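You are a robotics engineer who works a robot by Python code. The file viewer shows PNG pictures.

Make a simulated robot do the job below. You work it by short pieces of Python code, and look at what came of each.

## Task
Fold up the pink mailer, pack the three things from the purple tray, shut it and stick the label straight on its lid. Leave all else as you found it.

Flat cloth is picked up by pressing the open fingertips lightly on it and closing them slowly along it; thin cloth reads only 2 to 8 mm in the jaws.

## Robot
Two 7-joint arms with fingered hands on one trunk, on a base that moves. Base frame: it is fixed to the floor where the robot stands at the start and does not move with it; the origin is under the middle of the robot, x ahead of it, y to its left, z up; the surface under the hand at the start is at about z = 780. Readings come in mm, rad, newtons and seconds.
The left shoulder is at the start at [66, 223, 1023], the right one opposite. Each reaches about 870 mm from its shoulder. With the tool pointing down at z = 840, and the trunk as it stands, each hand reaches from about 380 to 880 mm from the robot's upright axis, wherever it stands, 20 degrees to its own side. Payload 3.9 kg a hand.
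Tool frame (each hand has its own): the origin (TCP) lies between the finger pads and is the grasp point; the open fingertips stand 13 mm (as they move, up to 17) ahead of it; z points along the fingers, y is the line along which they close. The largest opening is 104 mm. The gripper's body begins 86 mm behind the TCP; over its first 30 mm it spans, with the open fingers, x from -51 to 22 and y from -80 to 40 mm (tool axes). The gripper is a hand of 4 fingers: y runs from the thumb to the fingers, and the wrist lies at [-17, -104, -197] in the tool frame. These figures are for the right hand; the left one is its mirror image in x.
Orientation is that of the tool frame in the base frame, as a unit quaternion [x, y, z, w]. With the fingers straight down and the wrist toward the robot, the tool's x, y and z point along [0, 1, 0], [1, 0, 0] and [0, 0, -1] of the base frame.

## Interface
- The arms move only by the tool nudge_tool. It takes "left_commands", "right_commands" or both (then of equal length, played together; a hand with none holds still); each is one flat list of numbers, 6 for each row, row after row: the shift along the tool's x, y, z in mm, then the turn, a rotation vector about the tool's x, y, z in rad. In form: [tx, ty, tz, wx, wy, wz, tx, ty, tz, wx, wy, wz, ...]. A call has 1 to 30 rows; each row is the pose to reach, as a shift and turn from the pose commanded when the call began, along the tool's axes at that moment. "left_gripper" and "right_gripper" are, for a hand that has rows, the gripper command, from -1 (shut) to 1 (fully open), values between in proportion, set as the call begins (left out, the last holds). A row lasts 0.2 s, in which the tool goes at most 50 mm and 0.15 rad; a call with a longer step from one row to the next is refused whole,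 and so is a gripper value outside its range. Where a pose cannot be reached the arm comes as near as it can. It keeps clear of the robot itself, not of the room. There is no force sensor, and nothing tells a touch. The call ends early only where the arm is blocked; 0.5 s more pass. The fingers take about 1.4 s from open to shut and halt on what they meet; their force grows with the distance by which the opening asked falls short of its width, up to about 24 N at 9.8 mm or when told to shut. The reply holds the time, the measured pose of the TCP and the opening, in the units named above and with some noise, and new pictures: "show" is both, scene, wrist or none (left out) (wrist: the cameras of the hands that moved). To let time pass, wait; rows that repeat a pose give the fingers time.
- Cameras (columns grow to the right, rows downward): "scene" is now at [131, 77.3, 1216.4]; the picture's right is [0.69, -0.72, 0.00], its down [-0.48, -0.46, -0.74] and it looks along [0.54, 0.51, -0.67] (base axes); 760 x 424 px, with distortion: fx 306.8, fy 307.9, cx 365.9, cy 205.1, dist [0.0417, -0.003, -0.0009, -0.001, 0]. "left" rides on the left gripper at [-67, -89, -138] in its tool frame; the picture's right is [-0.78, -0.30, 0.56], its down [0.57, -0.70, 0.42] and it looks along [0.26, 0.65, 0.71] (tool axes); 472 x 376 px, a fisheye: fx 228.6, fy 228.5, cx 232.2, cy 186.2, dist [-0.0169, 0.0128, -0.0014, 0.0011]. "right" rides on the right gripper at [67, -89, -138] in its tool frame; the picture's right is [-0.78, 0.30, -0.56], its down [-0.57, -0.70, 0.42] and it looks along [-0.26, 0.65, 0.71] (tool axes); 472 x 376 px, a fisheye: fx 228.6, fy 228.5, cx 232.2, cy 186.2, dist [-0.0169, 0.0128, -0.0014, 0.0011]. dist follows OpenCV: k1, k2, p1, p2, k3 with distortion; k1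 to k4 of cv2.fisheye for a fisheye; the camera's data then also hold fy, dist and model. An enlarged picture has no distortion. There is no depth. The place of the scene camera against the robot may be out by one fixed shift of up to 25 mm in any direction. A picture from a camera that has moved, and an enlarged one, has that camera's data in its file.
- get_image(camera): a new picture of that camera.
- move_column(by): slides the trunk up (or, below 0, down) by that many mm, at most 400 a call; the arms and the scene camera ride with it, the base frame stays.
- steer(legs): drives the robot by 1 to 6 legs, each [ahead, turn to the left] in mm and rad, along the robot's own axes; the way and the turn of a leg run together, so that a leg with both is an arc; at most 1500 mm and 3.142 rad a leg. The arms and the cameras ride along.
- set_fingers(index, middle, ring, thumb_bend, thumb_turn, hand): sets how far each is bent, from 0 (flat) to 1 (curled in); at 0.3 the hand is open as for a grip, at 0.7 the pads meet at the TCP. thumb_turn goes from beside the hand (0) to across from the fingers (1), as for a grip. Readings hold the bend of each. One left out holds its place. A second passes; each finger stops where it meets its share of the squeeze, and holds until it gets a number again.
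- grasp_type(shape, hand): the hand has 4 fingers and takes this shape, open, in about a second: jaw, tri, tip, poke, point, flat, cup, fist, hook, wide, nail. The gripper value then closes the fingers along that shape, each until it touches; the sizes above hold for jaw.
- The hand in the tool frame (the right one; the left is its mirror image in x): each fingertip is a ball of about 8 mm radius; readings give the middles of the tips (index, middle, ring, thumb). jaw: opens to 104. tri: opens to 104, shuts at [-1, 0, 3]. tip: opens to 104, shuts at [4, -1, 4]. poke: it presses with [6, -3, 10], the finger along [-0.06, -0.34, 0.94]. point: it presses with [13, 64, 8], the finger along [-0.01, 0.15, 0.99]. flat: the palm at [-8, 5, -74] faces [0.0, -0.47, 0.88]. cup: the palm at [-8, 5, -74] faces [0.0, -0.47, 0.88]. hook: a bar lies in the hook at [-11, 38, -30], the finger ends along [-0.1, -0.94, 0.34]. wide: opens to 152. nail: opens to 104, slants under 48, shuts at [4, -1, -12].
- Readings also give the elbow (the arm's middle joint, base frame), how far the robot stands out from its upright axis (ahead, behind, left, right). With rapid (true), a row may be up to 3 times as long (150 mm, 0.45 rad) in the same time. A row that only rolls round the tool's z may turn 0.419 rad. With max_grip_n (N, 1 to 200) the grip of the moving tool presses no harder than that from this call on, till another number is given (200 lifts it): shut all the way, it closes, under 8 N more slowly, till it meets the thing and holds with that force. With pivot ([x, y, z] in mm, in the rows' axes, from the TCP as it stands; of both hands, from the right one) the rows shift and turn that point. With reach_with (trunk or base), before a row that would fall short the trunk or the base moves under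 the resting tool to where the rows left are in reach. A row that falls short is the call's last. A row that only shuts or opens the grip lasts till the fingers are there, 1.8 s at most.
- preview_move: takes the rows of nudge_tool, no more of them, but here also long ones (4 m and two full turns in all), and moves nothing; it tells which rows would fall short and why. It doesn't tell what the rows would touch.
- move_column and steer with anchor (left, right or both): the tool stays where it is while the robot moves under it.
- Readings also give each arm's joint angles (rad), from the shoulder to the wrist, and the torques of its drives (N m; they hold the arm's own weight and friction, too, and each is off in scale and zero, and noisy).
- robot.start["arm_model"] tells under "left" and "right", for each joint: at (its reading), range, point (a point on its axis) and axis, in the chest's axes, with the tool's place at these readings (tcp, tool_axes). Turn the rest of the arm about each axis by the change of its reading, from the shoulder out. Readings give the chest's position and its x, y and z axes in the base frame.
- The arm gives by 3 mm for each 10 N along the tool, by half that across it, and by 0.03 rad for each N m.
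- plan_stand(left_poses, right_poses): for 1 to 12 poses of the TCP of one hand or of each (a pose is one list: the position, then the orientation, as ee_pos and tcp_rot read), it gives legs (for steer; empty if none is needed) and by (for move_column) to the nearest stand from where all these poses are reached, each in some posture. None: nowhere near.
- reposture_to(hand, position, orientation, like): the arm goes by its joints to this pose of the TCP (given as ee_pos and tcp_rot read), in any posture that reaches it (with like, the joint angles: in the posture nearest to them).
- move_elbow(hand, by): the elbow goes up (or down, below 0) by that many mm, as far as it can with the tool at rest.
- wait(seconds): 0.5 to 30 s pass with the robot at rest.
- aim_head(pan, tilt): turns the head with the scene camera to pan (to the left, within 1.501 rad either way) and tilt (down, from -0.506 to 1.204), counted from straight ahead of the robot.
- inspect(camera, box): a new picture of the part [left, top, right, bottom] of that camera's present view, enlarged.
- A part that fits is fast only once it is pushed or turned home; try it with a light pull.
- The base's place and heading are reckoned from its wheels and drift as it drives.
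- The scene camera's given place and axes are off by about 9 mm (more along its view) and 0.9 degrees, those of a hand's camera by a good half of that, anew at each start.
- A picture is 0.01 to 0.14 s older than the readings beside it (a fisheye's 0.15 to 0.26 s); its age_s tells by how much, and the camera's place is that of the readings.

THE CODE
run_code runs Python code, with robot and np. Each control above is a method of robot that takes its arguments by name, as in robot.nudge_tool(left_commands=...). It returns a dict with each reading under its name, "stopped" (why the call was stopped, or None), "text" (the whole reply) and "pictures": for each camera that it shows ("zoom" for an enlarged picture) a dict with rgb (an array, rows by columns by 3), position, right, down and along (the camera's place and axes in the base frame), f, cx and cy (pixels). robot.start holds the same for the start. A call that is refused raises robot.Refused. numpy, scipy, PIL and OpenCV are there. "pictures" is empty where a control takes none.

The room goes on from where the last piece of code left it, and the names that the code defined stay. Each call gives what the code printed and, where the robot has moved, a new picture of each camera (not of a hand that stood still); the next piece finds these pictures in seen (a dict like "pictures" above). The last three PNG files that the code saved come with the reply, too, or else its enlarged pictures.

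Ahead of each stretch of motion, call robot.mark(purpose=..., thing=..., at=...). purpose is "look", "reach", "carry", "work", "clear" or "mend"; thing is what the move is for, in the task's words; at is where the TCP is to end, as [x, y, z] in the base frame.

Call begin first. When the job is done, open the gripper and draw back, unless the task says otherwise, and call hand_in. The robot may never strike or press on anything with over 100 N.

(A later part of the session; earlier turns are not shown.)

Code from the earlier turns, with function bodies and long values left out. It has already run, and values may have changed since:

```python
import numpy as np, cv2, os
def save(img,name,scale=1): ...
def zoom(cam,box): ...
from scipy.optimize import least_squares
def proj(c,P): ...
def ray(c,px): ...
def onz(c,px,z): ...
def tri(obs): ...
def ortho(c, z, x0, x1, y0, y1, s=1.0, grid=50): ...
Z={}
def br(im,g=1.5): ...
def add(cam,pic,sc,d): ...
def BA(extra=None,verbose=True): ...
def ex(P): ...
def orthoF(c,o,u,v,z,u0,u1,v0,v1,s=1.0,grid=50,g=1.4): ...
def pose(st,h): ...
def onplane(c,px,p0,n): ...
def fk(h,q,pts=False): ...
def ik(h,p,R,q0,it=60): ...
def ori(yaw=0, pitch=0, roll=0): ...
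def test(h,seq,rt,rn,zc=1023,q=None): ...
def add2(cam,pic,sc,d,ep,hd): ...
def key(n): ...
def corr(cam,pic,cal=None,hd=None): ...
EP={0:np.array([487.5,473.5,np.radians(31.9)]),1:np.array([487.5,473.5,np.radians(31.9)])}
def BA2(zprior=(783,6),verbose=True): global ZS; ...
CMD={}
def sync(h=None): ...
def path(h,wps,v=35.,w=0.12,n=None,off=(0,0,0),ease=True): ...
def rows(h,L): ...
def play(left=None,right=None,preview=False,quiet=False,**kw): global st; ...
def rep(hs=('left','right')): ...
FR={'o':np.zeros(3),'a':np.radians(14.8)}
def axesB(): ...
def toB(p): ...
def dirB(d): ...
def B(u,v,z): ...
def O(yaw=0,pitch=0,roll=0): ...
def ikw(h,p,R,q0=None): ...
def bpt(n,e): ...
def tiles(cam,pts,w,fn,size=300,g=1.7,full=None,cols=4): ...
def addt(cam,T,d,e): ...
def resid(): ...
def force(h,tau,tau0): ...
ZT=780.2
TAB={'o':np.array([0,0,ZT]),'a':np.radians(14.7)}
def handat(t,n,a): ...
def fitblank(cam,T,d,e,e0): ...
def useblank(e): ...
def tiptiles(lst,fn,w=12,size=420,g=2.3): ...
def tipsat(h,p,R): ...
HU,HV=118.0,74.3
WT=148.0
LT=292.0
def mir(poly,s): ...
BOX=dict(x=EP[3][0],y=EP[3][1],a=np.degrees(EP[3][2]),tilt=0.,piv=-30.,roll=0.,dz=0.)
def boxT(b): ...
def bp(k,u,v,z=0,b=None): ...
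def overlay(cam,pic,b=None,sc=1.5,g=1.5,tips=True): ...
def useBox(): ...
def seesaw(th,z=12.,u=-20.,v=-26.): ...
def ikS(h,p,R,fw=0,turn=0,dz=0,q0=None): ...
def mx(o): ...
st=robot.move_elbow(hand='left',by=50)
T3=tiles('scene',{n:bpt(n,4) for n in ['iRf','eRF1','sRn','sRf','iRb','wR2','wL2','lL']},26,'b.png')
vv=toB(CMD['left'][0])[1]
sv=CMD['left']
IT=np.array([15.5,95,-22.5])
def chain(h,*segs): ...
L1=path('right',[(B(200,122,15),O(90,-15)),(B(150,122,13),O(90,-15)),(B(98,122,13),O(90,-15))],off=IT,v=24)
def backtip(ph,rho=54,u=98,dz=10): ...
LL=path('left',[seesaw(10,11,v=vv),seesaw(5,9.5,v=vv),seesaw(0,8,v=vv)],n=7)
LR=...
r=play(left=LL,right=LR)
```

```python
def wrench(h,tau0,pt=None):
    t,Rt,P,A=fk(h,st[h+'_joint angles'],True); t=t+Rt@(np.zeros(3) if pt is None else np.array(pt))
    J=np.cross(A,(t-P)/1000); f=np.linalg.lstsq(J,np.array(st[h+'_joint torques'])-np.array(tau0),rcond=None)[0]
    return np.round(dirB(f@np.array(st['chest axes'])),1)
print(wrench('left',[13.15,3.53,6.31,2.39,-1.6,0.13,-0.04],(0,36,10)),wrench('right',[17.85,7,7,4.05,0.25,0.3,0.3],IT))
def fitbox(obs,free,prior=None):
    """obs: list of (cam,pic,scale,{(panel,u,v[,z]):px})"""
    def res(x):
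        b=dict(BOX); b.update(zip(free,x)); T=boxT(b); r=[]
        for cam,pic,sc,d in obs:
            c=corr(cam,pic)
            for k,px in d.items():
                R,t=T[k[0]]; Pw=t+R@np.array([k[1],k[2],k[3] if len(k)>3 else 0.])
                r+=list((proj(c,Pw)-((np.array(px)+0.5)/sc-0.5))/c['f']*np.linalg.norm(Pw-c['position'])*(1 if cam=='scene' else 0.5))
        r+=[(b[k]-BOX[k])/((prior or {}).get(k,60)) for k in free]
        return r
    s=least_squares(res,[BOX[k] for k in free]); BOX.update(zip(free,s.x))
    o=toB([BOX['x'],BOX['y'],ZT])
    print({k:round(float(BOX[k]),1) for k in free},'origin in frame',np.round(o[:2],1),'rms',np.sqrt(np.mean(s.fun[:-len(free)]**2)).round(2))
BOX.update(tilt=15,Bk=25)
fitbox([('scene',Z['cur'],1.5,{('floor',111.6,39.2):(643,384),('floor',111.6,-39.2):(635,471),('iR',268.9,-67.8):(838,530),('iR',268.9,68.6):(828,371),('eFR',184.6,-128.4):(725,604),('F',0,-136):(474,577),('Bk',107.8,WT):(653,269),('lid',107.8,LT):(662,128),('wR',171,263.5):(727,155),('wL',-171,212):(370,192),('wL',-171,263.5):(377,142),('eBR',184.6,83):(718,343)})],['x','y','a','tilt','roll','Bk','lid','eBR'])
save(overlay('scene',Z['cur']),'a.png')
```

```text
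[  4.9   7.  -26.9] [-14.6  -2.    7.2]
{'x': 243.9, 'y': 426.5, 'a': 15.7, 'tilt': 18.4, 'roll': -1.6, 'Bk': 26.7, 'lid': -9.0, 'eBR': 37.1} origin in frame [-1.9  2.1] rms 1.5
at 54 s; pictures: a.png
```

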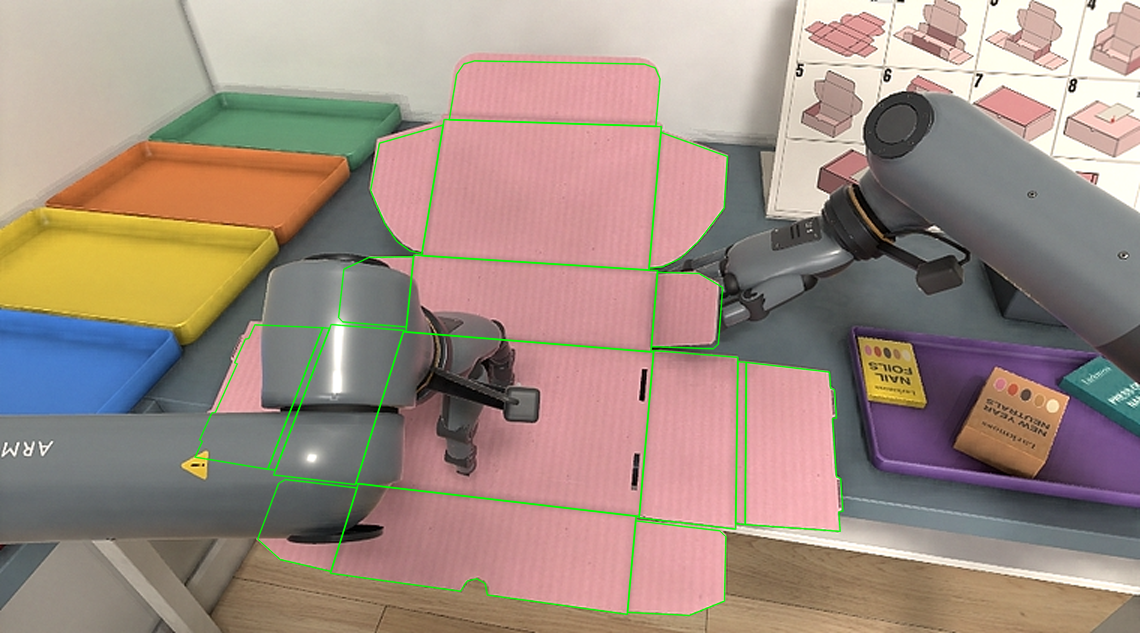

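```python
z=zoom('scene',[385,145,485,225]); save(br(z['rgb'],1.9),'a.png',1.5); Z['j1']=z
z=zoom('right',[205,70,345,190]); save(br(z['rgb'],2.2),'b.png',2); Z['j2']=z
z=zoom('left',[235,0,375,100]); save(br(z['rgb'],1.9),'c.png',2)
```

```text
at 54 s; pictures: a.png, b.png, c.png
```

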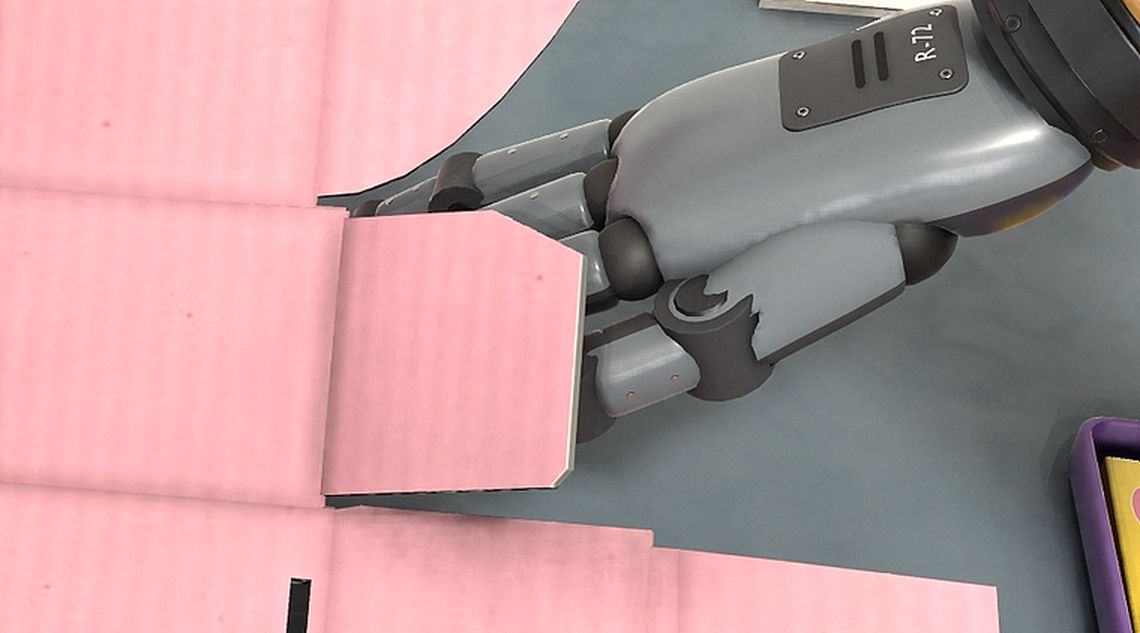

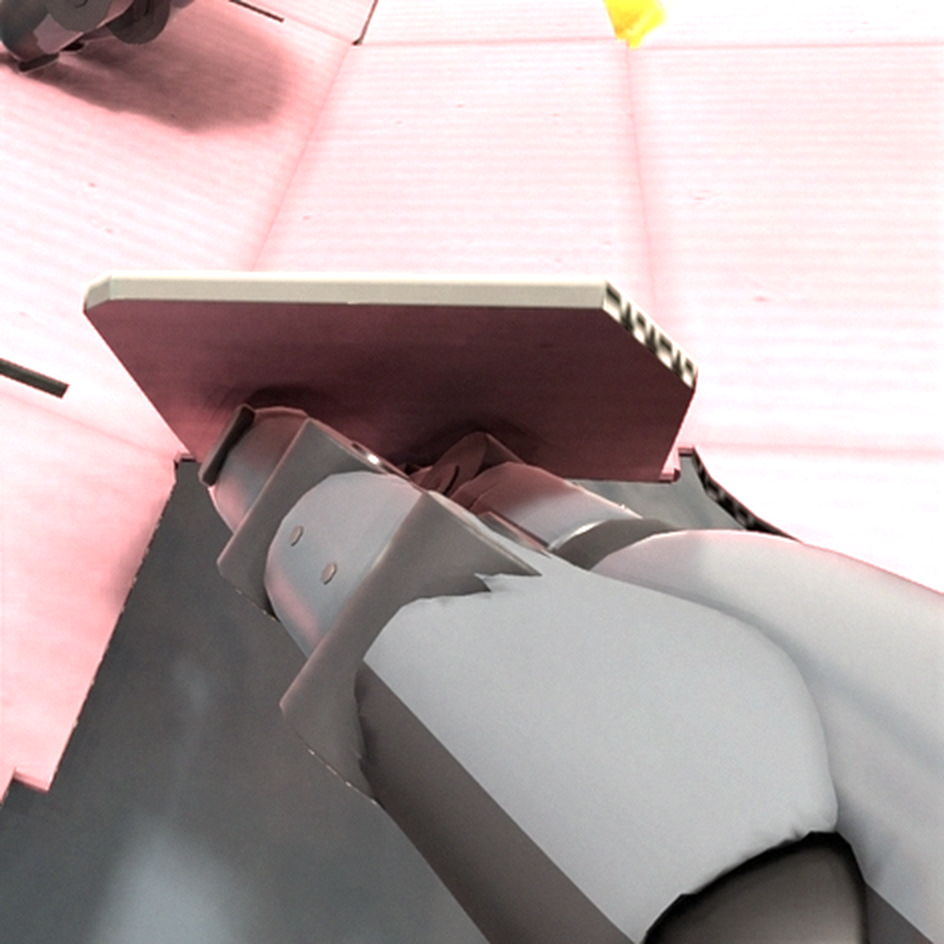

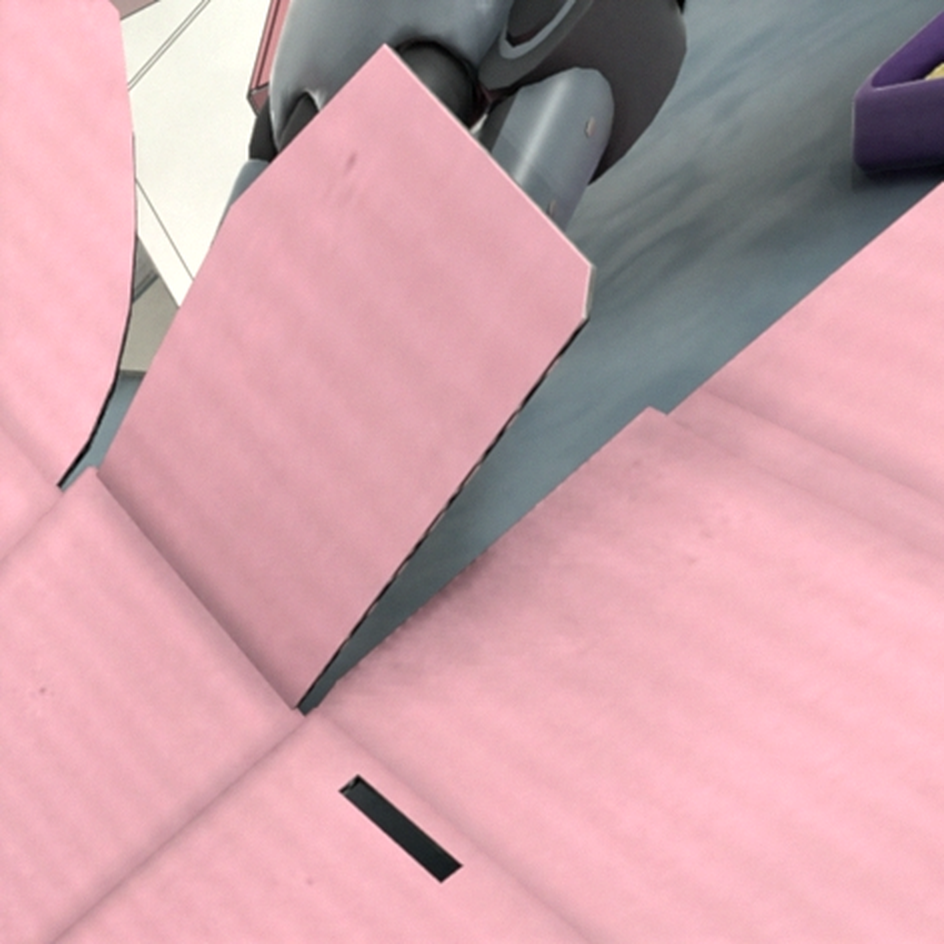

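```python
LR=path('right',[(B(108,125,43),O(90,-6)),(B(110,142,34),O(90,-8))],off=IT,n=5)
r=play(right=LR); rep(['left'])
TL0=[13.15,3.53,6.31,2.39,-1.6,0.13,-0.04]; TR0=[17.85,7,7,4.05,0.25,0.3,0.3]
print(wrench('left',TL0,(0,36,10)),wrench('right',TR0,IT))
BOX.update(tilt=5.,Bk=38.,lid=0.,roll=0.)
Z['cur']=zoom('scene',[190,40,540,345]); save(overlay('scene',Z['cur']),'a.png')
save(overlay('right',robot.get_image(camera='right')['pictures']['right'],sc=2.2),'b.png')
```

```text
right tcp [202.1 156.9  -1.7] meas-cmd [ 1.2 -0.6 -0.2] rot [ 0.003 -0.019 -0.001] gap 0.0 elbow [ 421. -166.  193.] q [ 1.19  0.61 -0.81  0.92  1.85 -1.33 -1.14]
   tips [[108.6, 139.7, 35.3], [99.5, 167.5, 30.4], [109.1, 195.8, 32.9], [152.6, 114.3, 52.0]] bend [0.0, 0.0, 0.0, 0.33, 0.0] tau [23.28, 6.45, 8.87, 4.14, 0.72, 0.57, 0.31]
left tcp [-19.9 -24.7  19.7] meas-cmd [ 0.1  1.6 11.7] rot [0.038 0.004 0.   ] gap 62.7 elbow [-345. -300.  214.] q [ 0.94  1.22 -1.14  2.37  0.65 -1.32  1.41]
   tips [[-8.6, 17.4, 16.9], [-31.8, 16.5, 17.4], [-53.0, 12.6, 21.7], [-20.5, -62.5, 15.1]] bend [0.43, 0.45, 0.47, 0.47, 1.0] tau [4.34, 1.91, 0.28, 1.44, 2.35, 0.25, -0.07]
[  1.5   0.1 -16.9] [-2.   2.1  5.9]
at 56 s; pictures: scene, right, left, a.png, b.png
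```

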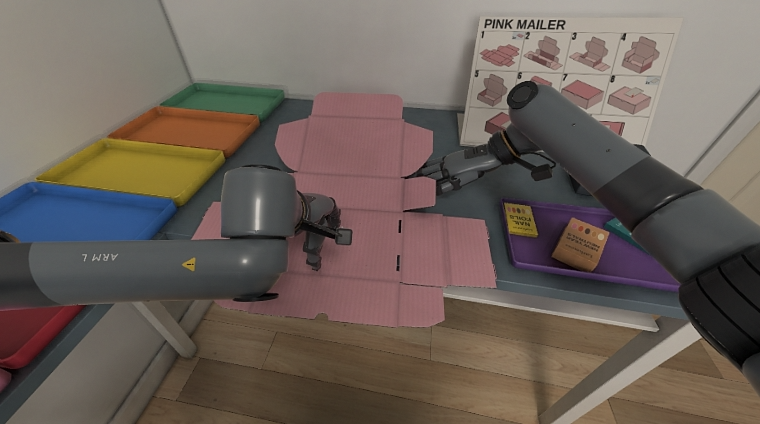

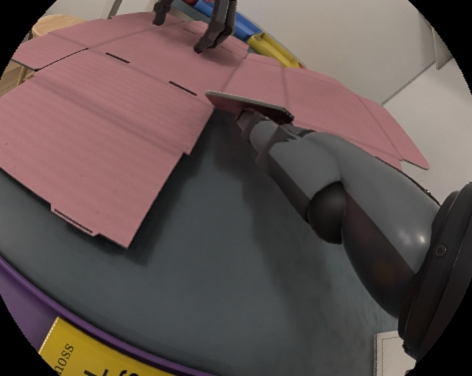

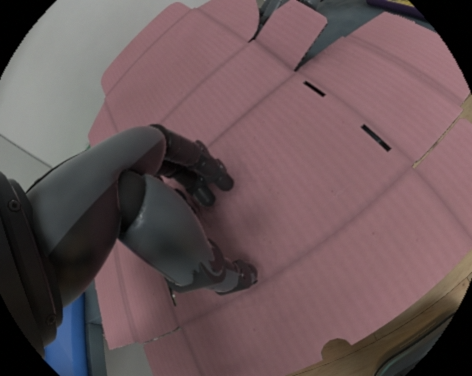

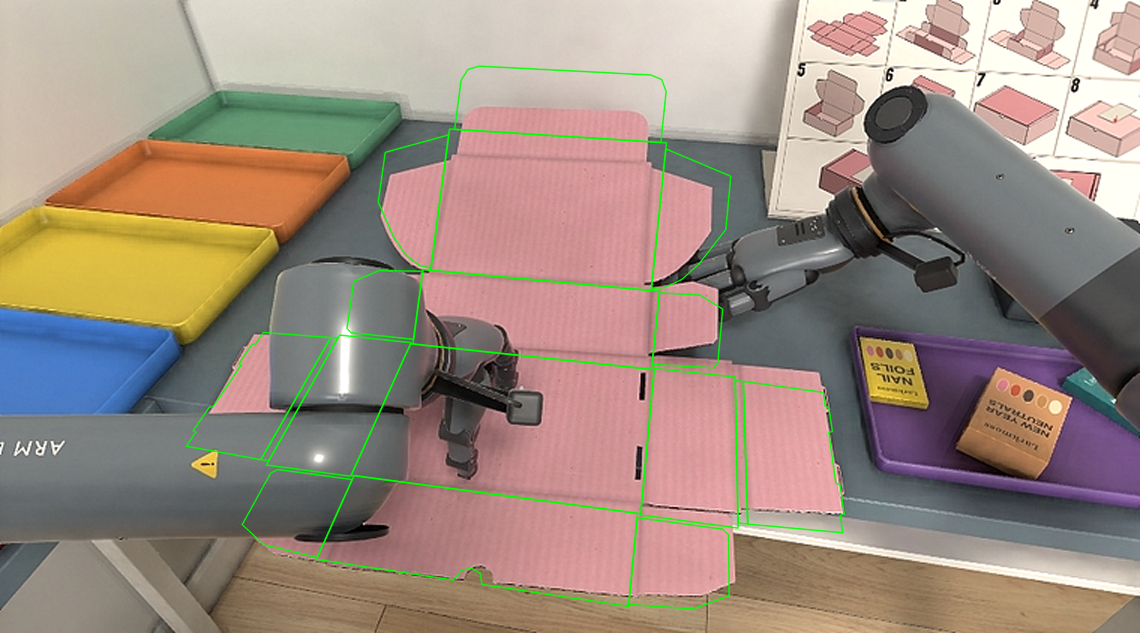

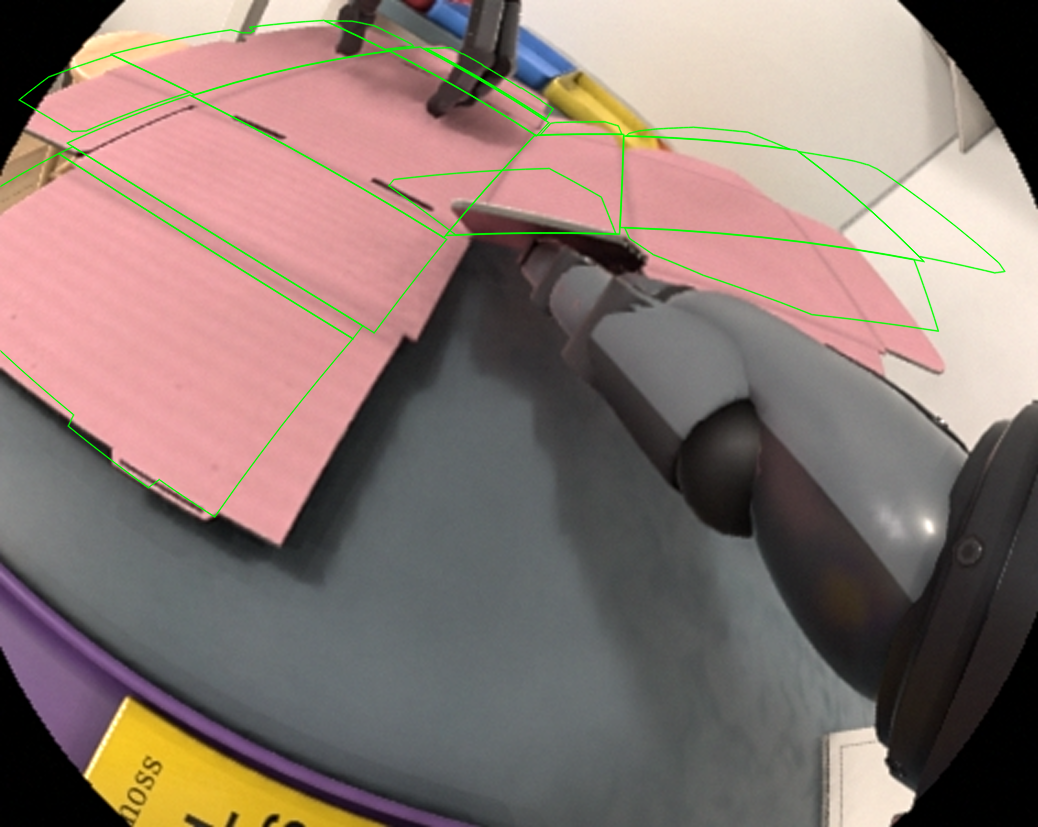

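```python
BOX.update(tilt=8.,Bk=22.)
fitbox([('scene',Z['cur'],1.5,{('floor',111.6,39.2):(642,386),('floor',111.6,-39.2):(639,462),('iR',268.9,-67.8):(842,512),('iR',268.9,68.6):(820,372),('eFR',184.6,-128.4):(736,581),('F',0,-136):(474,570),('Bk',107.8,WT):(645,284),('lid',107.8,LT):(651,161),('lid',-107.8,LT):(451,154),('wR',171,263.5):(712,187),('wL',-171,212):(382,211),('wL',-171,263.5):(390,172),('eBR',184.6,83):(717,339),('eBR',184.6,130):(719,290),('iL',-268.9,68.6):(253,335)})],['x','y','a','tilt','roll','Bk','lid','eBR'])
save(overlay('scene',Z['cur']),'a.png')
save(overlay('right',robot.get_image(camera='right')['pictures']['right'],sc=2.2),'b.png')
save(overlay('left',robot.get_image(camera='left')['pictures']['left'],sc=2.2),'c.png')
```

```text
{'x': 248.1, 'y': 428.6, 'a': 18.1, 'tilt': 8.6, 'roll': -0.7, 'Bk': 21.4, 'lid': -3.8, 'eBR': 31.6} origin in frame [-2.9  6.7] rms 1.51
at 56 s; pictures: a.png, b.png, c.png
```

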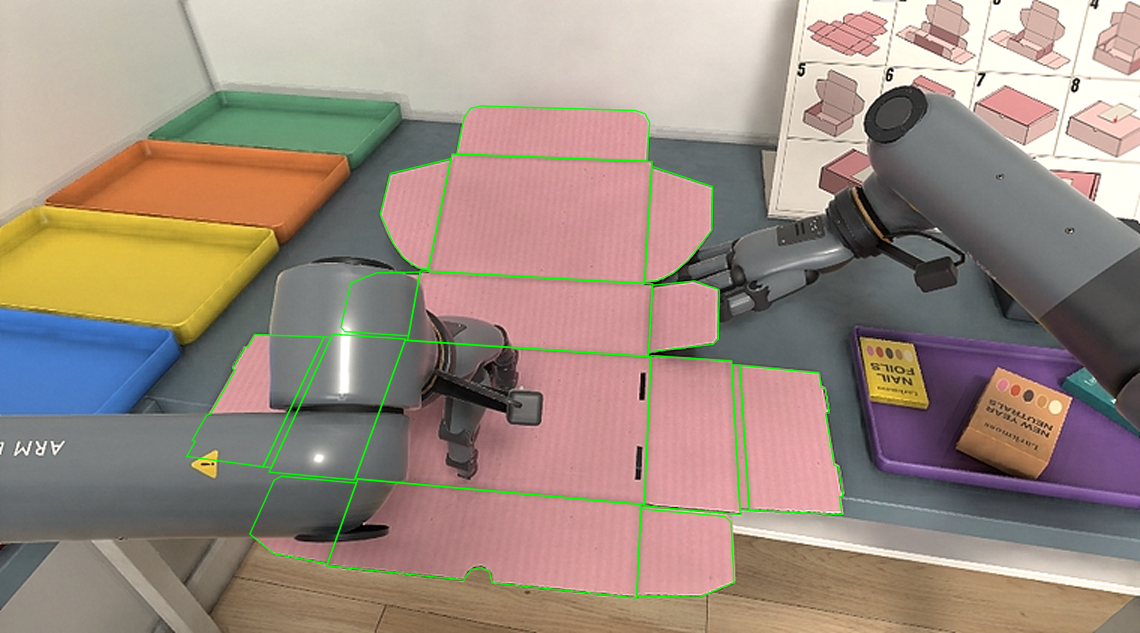

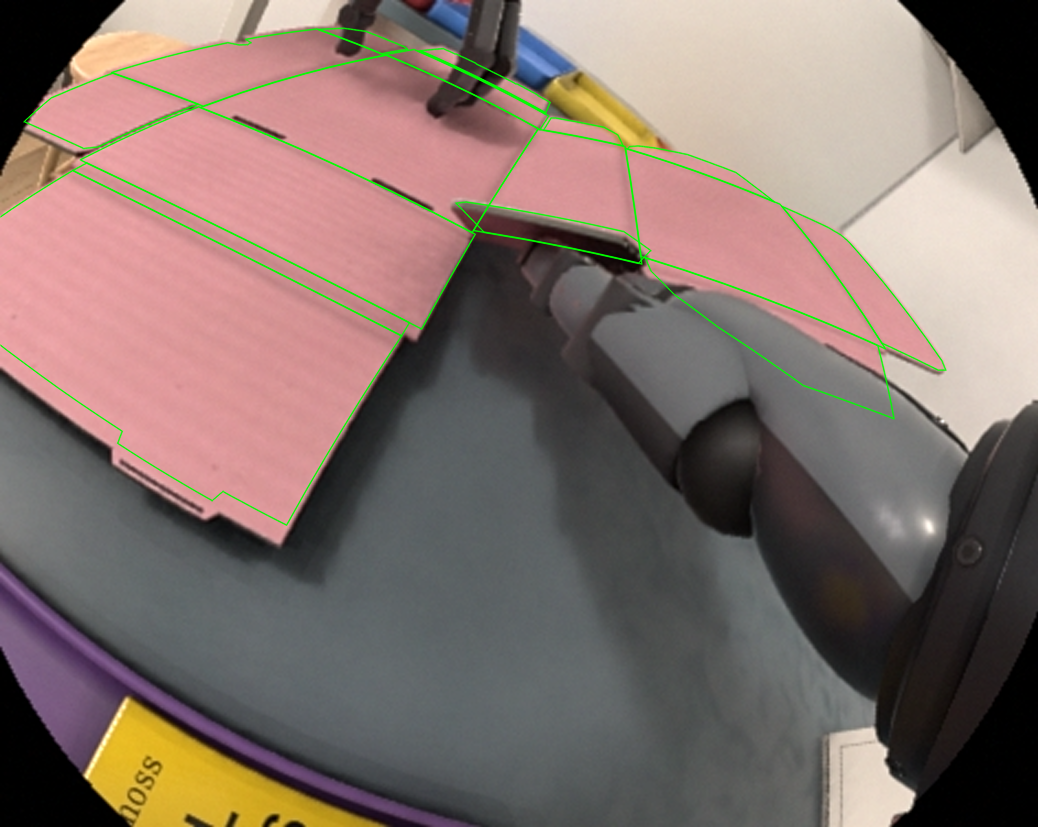

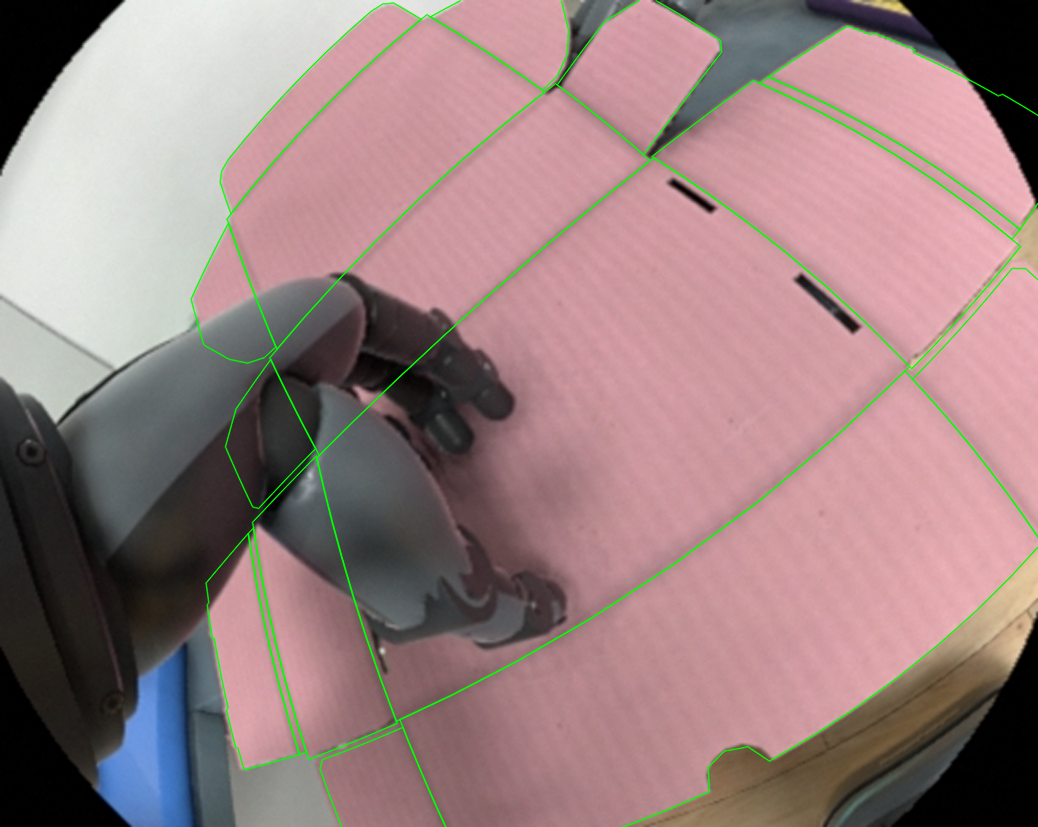

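```python
useBox()
def wingpose(ph,rho,yaw,P,inn=26,ue=171,s=1):
    f=np.radians(ph); n=np.array([0,np.sin(f),-np.cos(f)]); C=np.array([s*ue,HV+rho*np.cos(f),3+rho*np.sin(f)])
    R=O(s*yaw,-P); d=dirB(R@np.array([0,0.72,0.69])); a=12-min(0,inn*(d@n))
    return B(*(C+a*n+inn*d)),R
wp=[wingpose(24,140,70,15),wingpose(40,148,72,14),wingpose(60,155,76,12),wingpose(80,158,80,12),wingpose(100,158,85,12)]
for p,R in wp: print(np.round(toB(p)),ikw('right',p-R@IT,R)[1].round(1))
print(toB(CMD['right'][0]+CMD['right'][1]@IT))
LR=path('right',[(B(135,155,30),O(80,-12))]+wp,off=IT,v=22)
r=play(right=LR,preview=True)
```

```text
[150. 215.  36.] 0.1
[150. 202.  76.] 0.0
[150. 168. 118.] 0.0
[149. 117. 143.] 0.0
[149.  61. 147.] 0.0
[121.151 127.995  34.   ]
16 rows; every row is in reach
right fingertips at the last pose, as now bent (base frame): [[350.0, 307.0, 930.0], [375.0, 323.0, 925.0], [404.0, 320.0, 927.0], [337.0, 259.0, 942.0]]
at 56 s; pictures: scene
```

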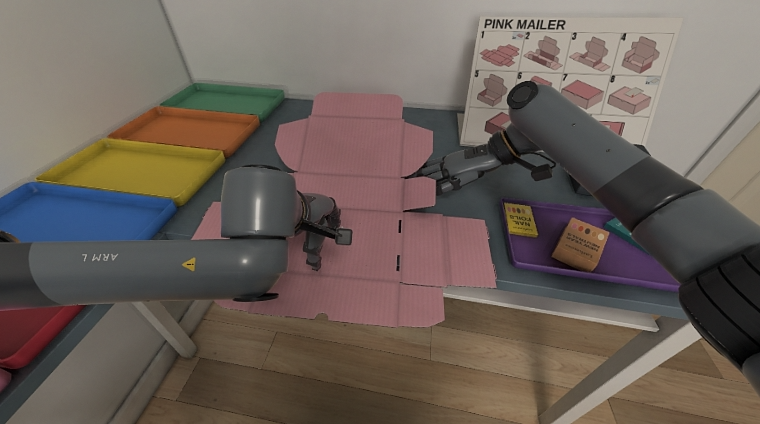

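```python
LR=path('right',[(B(128,140,20),O(84,-14)),(B(140,180,20),O(74,-15))]+wp[:3],off=IT,v=22)
r=play(right=LR); rep(['left'])
print(wrench('left',TL0,(0,36,10)),wrench('right',TR0,IT))
BOX.update(tilt=0.,Bk=60.,lid=0.,roll=0.,eBR=15.)
Z['cur']=zoom('scene',[170,20,540,345]); save(overlay('scene',Z['cur']),'a.png')
save(overlay('right',robot.get_image(camera='right')['pictures']['right'],sc=2.2),'b.png')
```

```text
right tcp [238.2 160.1  76.4] meas-cmd [-0.8 -1.2  0.6] rot [ 0.002 -0.004 -0.001] gap 95.9 elbow [ 431. -204.  212.] q [ 1.21  0.7  -0.7   0.98  1.84 -1.32 -0.98]
   tips [[149.0, 166.2, 118.6], [144.2, 194.2, 117.2], [160.2, 219.8, 119.9], [184.5, 131.2, 133.5]] bend [0.01, 0.0, 0.0, 0.7, 0.0] tau [19.89, 6.1, 6.18, 4.16, 0.07, 0.52, 0.32]
left tcp [-17.5 -30.3  14.9] meas-cmd [1.7 1.6 6.9] rot [ 0.007  0.    -0.003] gap 58.5 elbow [-359. -286.  214.] q [ 0.94  1.22 -1.14  2.35  0.68 -1.32  1.4 ]
   tips [[-4.8, 5.4, 11.5], [-25.9, 6.0, 10.6], [-48.0, 9.1, 15.7], [-20.0, -66.6, 11.5]] bend [0.47, 0.48, 0.47, 0.48, 1.0] tau [8.59, 3.0, 2.28, 2.05, 0.68, 0.01, -0.12]
[-0.1 -1.3 -8.9] [-2.3  2.   0.5]
at 59 s; pictures: scene, right, left, a.png, b.png
```

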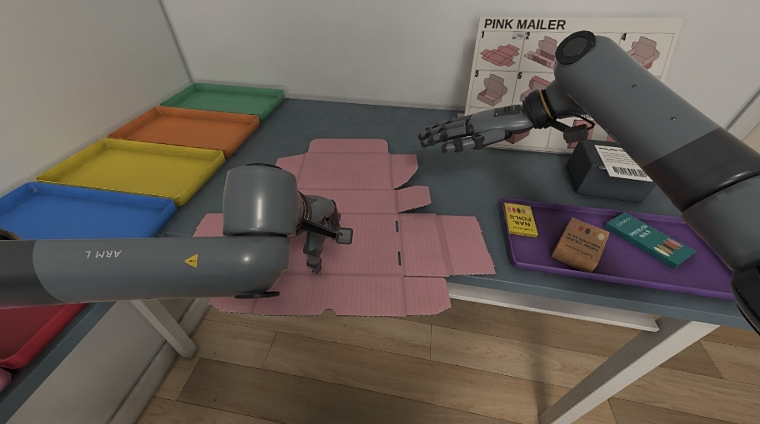

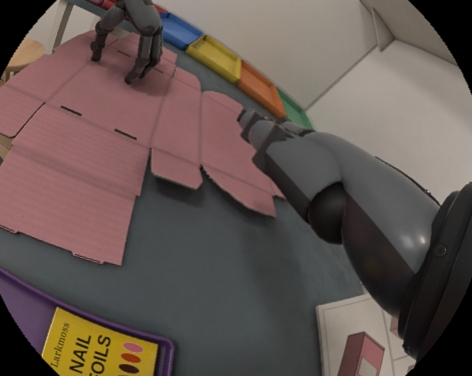

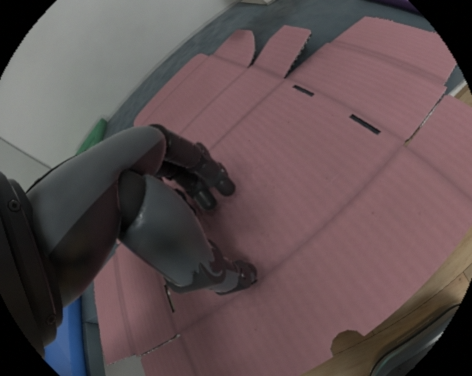

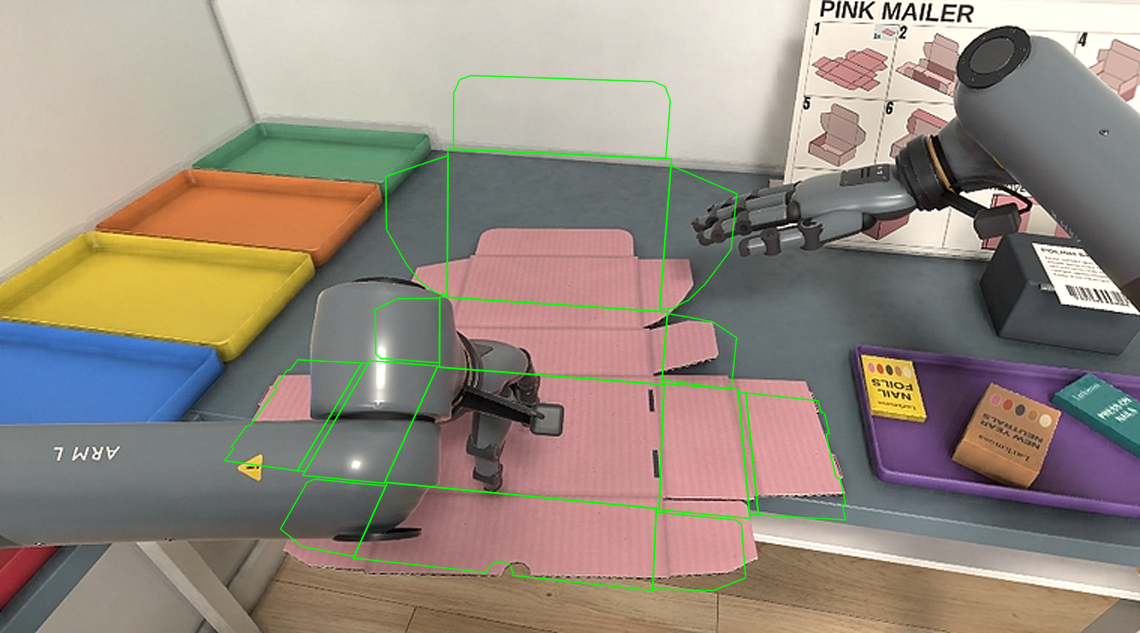

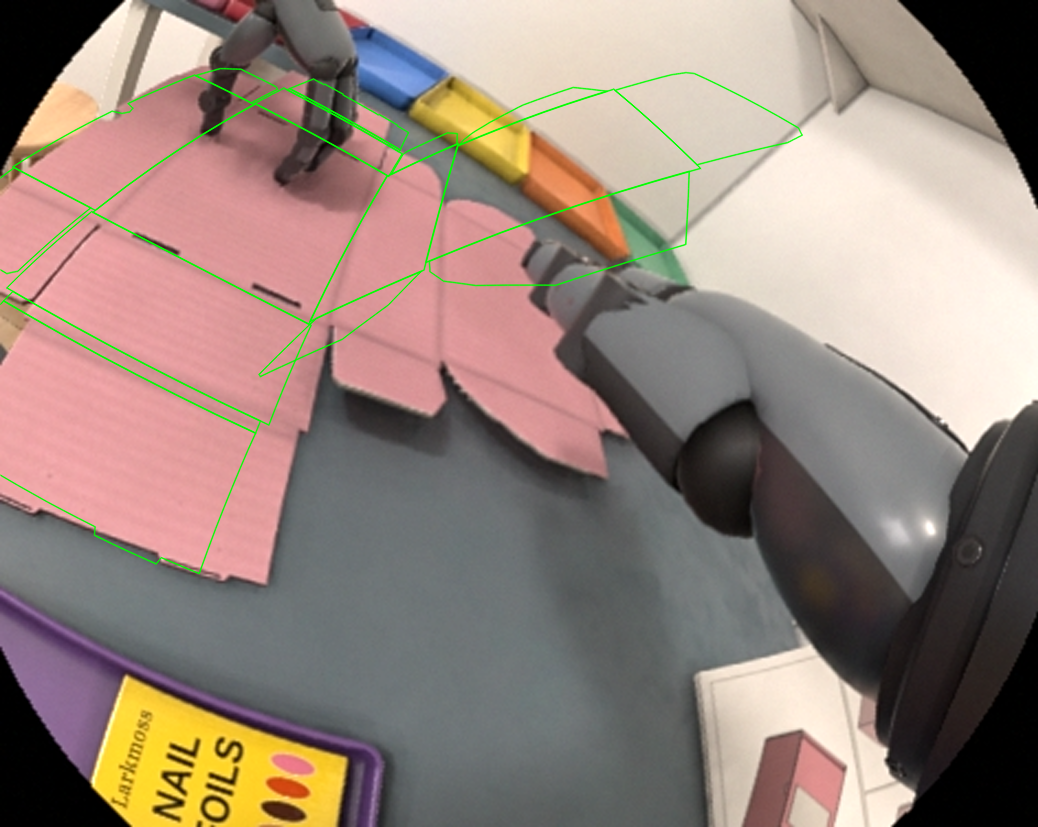

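```python
Z['cur']=zoom('scene',[195,125,515,330]); save(br(Z['cur']['rgb']),'a.png',1.5)
Z['rc']=zoom('right',[100,90,300,270]); save(br(Z['rc']['rgb']),'b.png',2)
```

```text
at 59 s; pictures: a.png, b.png
```

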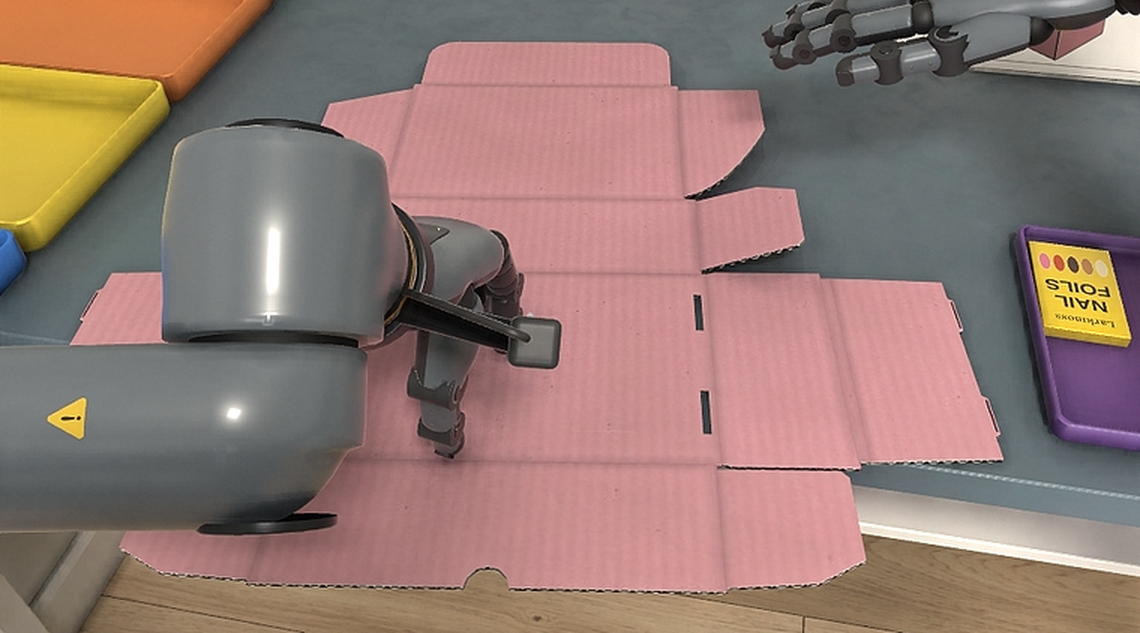

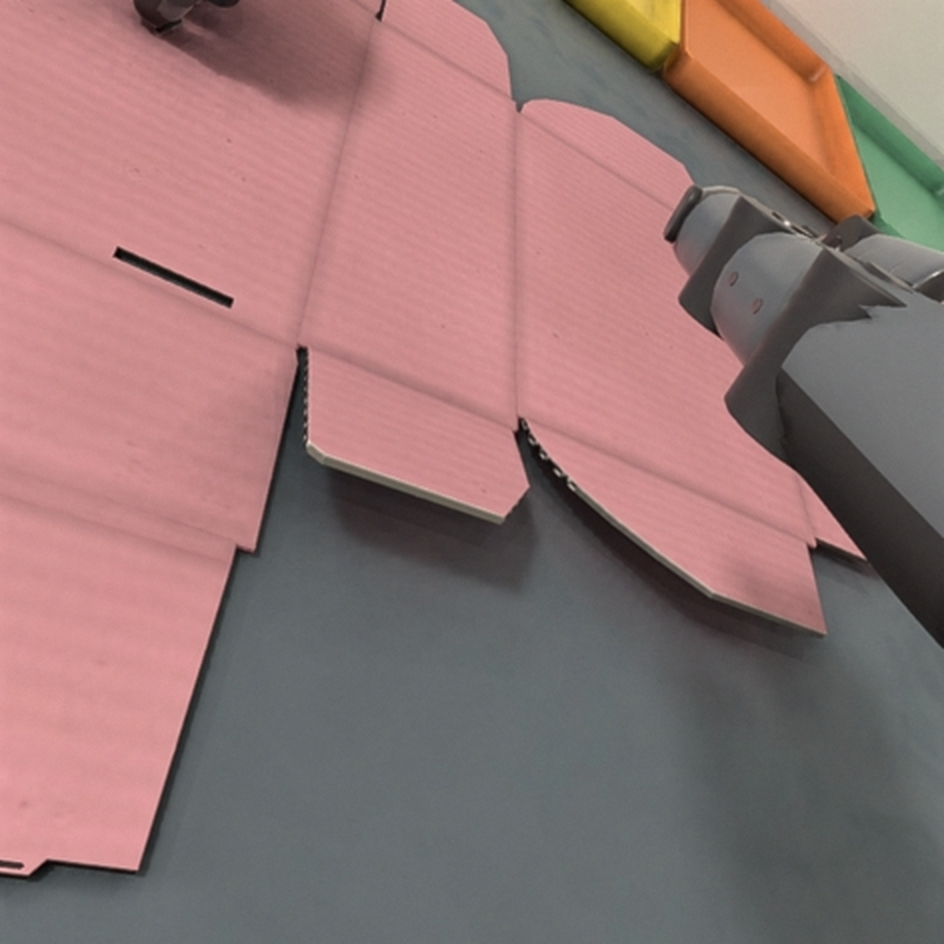

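```python
BOX.update(Bk=5.,wR=10.,eBR=20.)
fitbox([('scene',Z['cur'],1.5,{('floor',111.6,39.2):(699,312),('floor',111.6,-39.2):(706,412),('iR',268.9,-67.8):(1002,459),('iR',268.9,68.6):(942,283),('eFR',184.6,-128.4):(865,562),('F',0,-136):(486,569),('Bk',107.8,WT):(686,197),('lid',107.8,LT):(677,86),('lid',-107.8,LT):(415,85),('wR',171,263.5):(758,90),('wR',171,212):(764,128),('wL',-171,263.5):(329,103),('eBR',184.6,83):(804,238),('eBR',184.6,130):(795,189),('iL',-268.9,68.6):(110,273),('eFL',-184.6,-128.4):(120,546)}),
('right',Z['rc'],2,{('floor',111.6,39.2):(174,277),('iR',268.9,68.6):(139,870),('eBR',184.6,83):(326,454),('eBR',184.6,130):(503,517),('wR',171,212):(711,592),('wR',171,263.5):(825,630),('lid',107.8,LT):(816,541),('Bk',107.8,WT):(522,418),('Bk',-107.8,WT):(519,113)})],['x','y','a','Bk','lid','eBR','wR'])
save(overlay('scene',Z['cur']),'a.png'); save(overlay('right',Z['rc'],sc=2),'b.png')
FR.update(TAB); print(toB([BOX['x'],BOX['y'],ZT]),BOX['a']-14.5); useBox()
for k in [('eBR',184.6,105),('wR',171,235),('Bk',115,WT),('tuck',90,359)]: print(k,toB(bp(*k,-3)))
```

```text
{'x': 248.2, 'y': 429.4, 'a': 23.5, 'Bk': 2.7, 'lid': -1.8, 'eBR': 21.2, 'wR': 14.1} origin in frame [-0.8  0.4] rms 0.86
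[-352.397  349.049    0.   ] 9.024425773595727
('eBR', 184.6, 105) [181.008 103.903  26.526]
('wR', 171, 235) [169.823 234.697  20.376]
('Bk', 115, 148.0) [115.    148.059   3.438]
('tuck', 90, 359) [ 90.    358.936   6.927]
at 59 s; pictures: a.png, b.png
```

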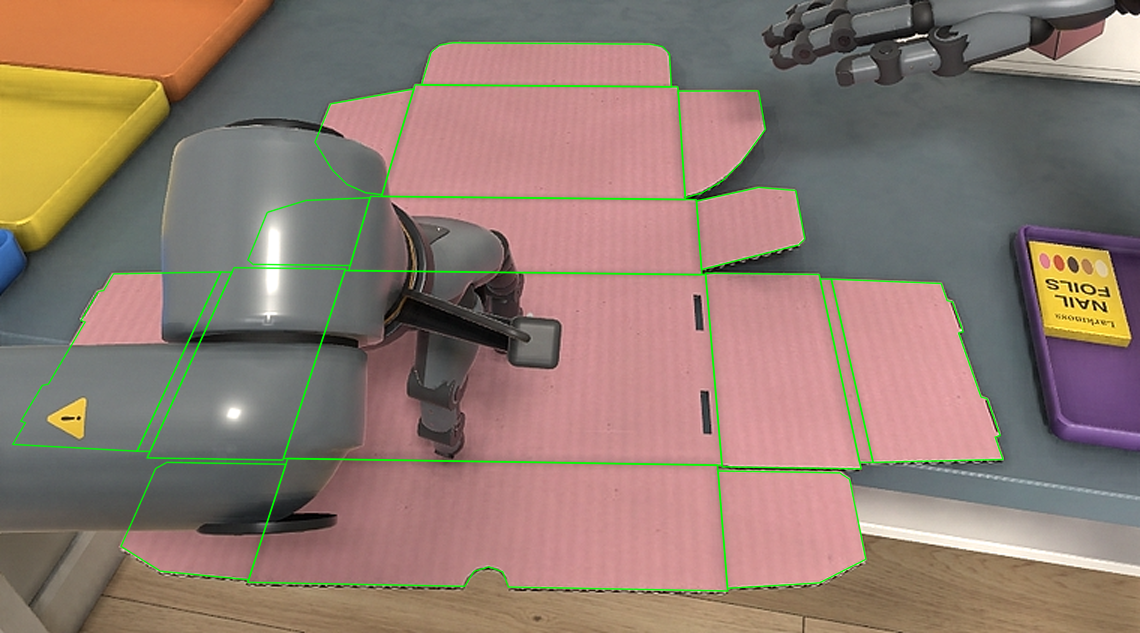

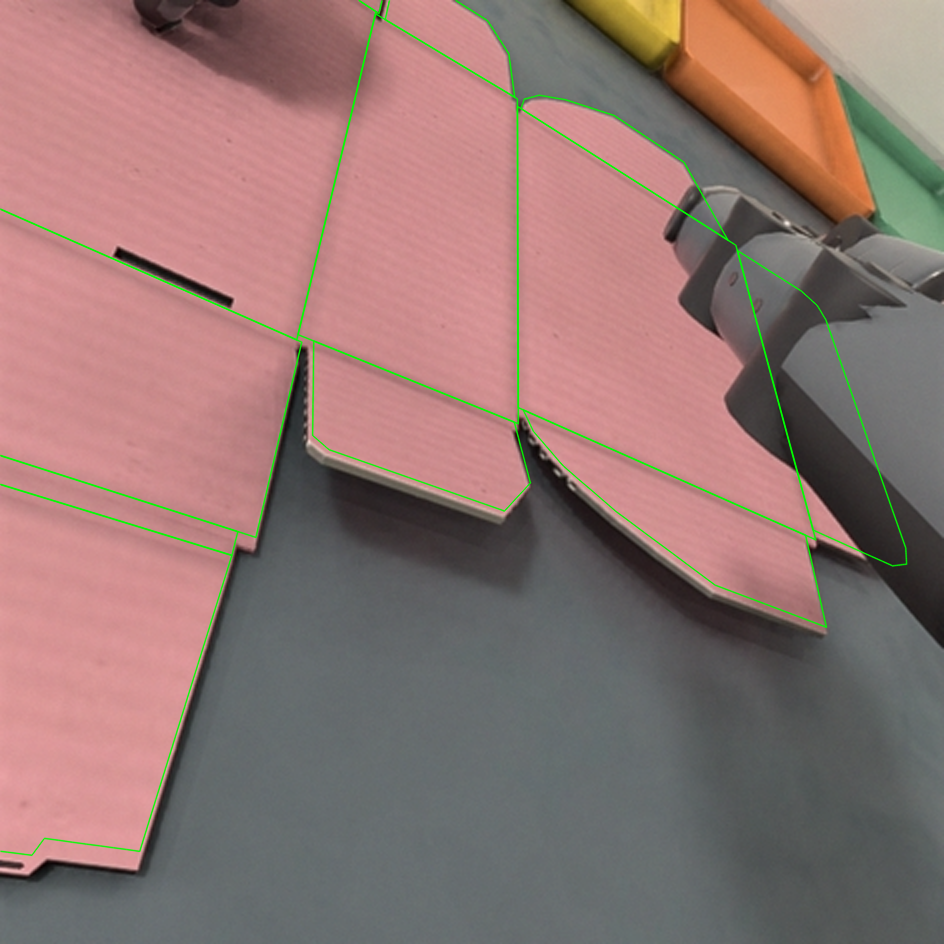

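```python
useBox(); piv=toB(CMD['left'][0])[:2]; print(piv)
def rotp(u,v,a):
    a=np.radians(a); d=np.array([u,v])-piv; return piv+[d[0]*np.cos(a)-d[1]*np.sin(a),d[0]*np.sin(a)+d[1]*np.cos(a)]
Rp=O(68,-5)
LR=chain('right',([(B(215,120,70),O(70,-8)),(B(232,90,25),Rp),(B(232,86,5),Rp)],dict(off=IT,v=30)),([(B(*rotp(232,76,-1),5),Rp),(B(*rotp(232,76,-5),5),Rp),(B(*rotp(232,76,-10.3),5),Rp)],dict(off=IT,v=11)))
r=play(right=LR,preview=True)
robot.mark(purpose='mend',thing='pink mailer',at=list(np.round(LR[-1][0])))
r=play(right=LR); rep(['left'])
Z['cur']=zoom('scene',[195,125,515,330]); save(br(Z['cur']['rgb']),'a.png',1.5)
```

```text
[-21.349 -30.312]
13 rows; every row is in reach
right fingertips at the last pose, as now bent (base frame): [[372.0, 215.0, 786.0], [399.0, 227.0, 782.0], [427.0, 218.0, 786.0], [348.0, 173.0, 806.0]]
right tcp [338.1   9.1 -23.4] meas-cmd [-0.6  0.5  2.3] rot [ 0.01   0.005 -0.009] gap 0.1 elbow [ 516. -368.  176.] q [ 0.74  1.13 -0.66  1.62  1.85 -1.13 -0.88]
   tips [[246.0, 29.0, 10.6], [244.8, 59.1, 6.7], [265.8, 81.2, 10.1], [275.0, -9.4, 28.3]] bend [0.0, 0.0, 0.0, 0.7, 0.0] tau [12.14, 8.14, 7.18, 2.12, -0.13, -0.63, -0.06]
left tcp [-19.9 -30.4  15.4] meas-cmd [ 1.4 -0.1  7.4] rot [ 0.009  0.    -0.004] gap 58.8 elbow [-384. -250.  217.] q [ 0.96  1.23 -1.15  2.36  0.68 -1.32  1.41]
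   tips [[-3.9, 3.9, 12.0], [-24.8, 6.6, 11.1], [-46.6, 11.8, 16.3], [-27.6, -68.0, 12.2]] bend [0.47, 0.48, 0.47, 0.47, 1.0] tau [8.88, 3.69, 2.53, -0.06, 0.18, -0.3, -0.04]
at 62 s; pictures: scene, right, a.png
```

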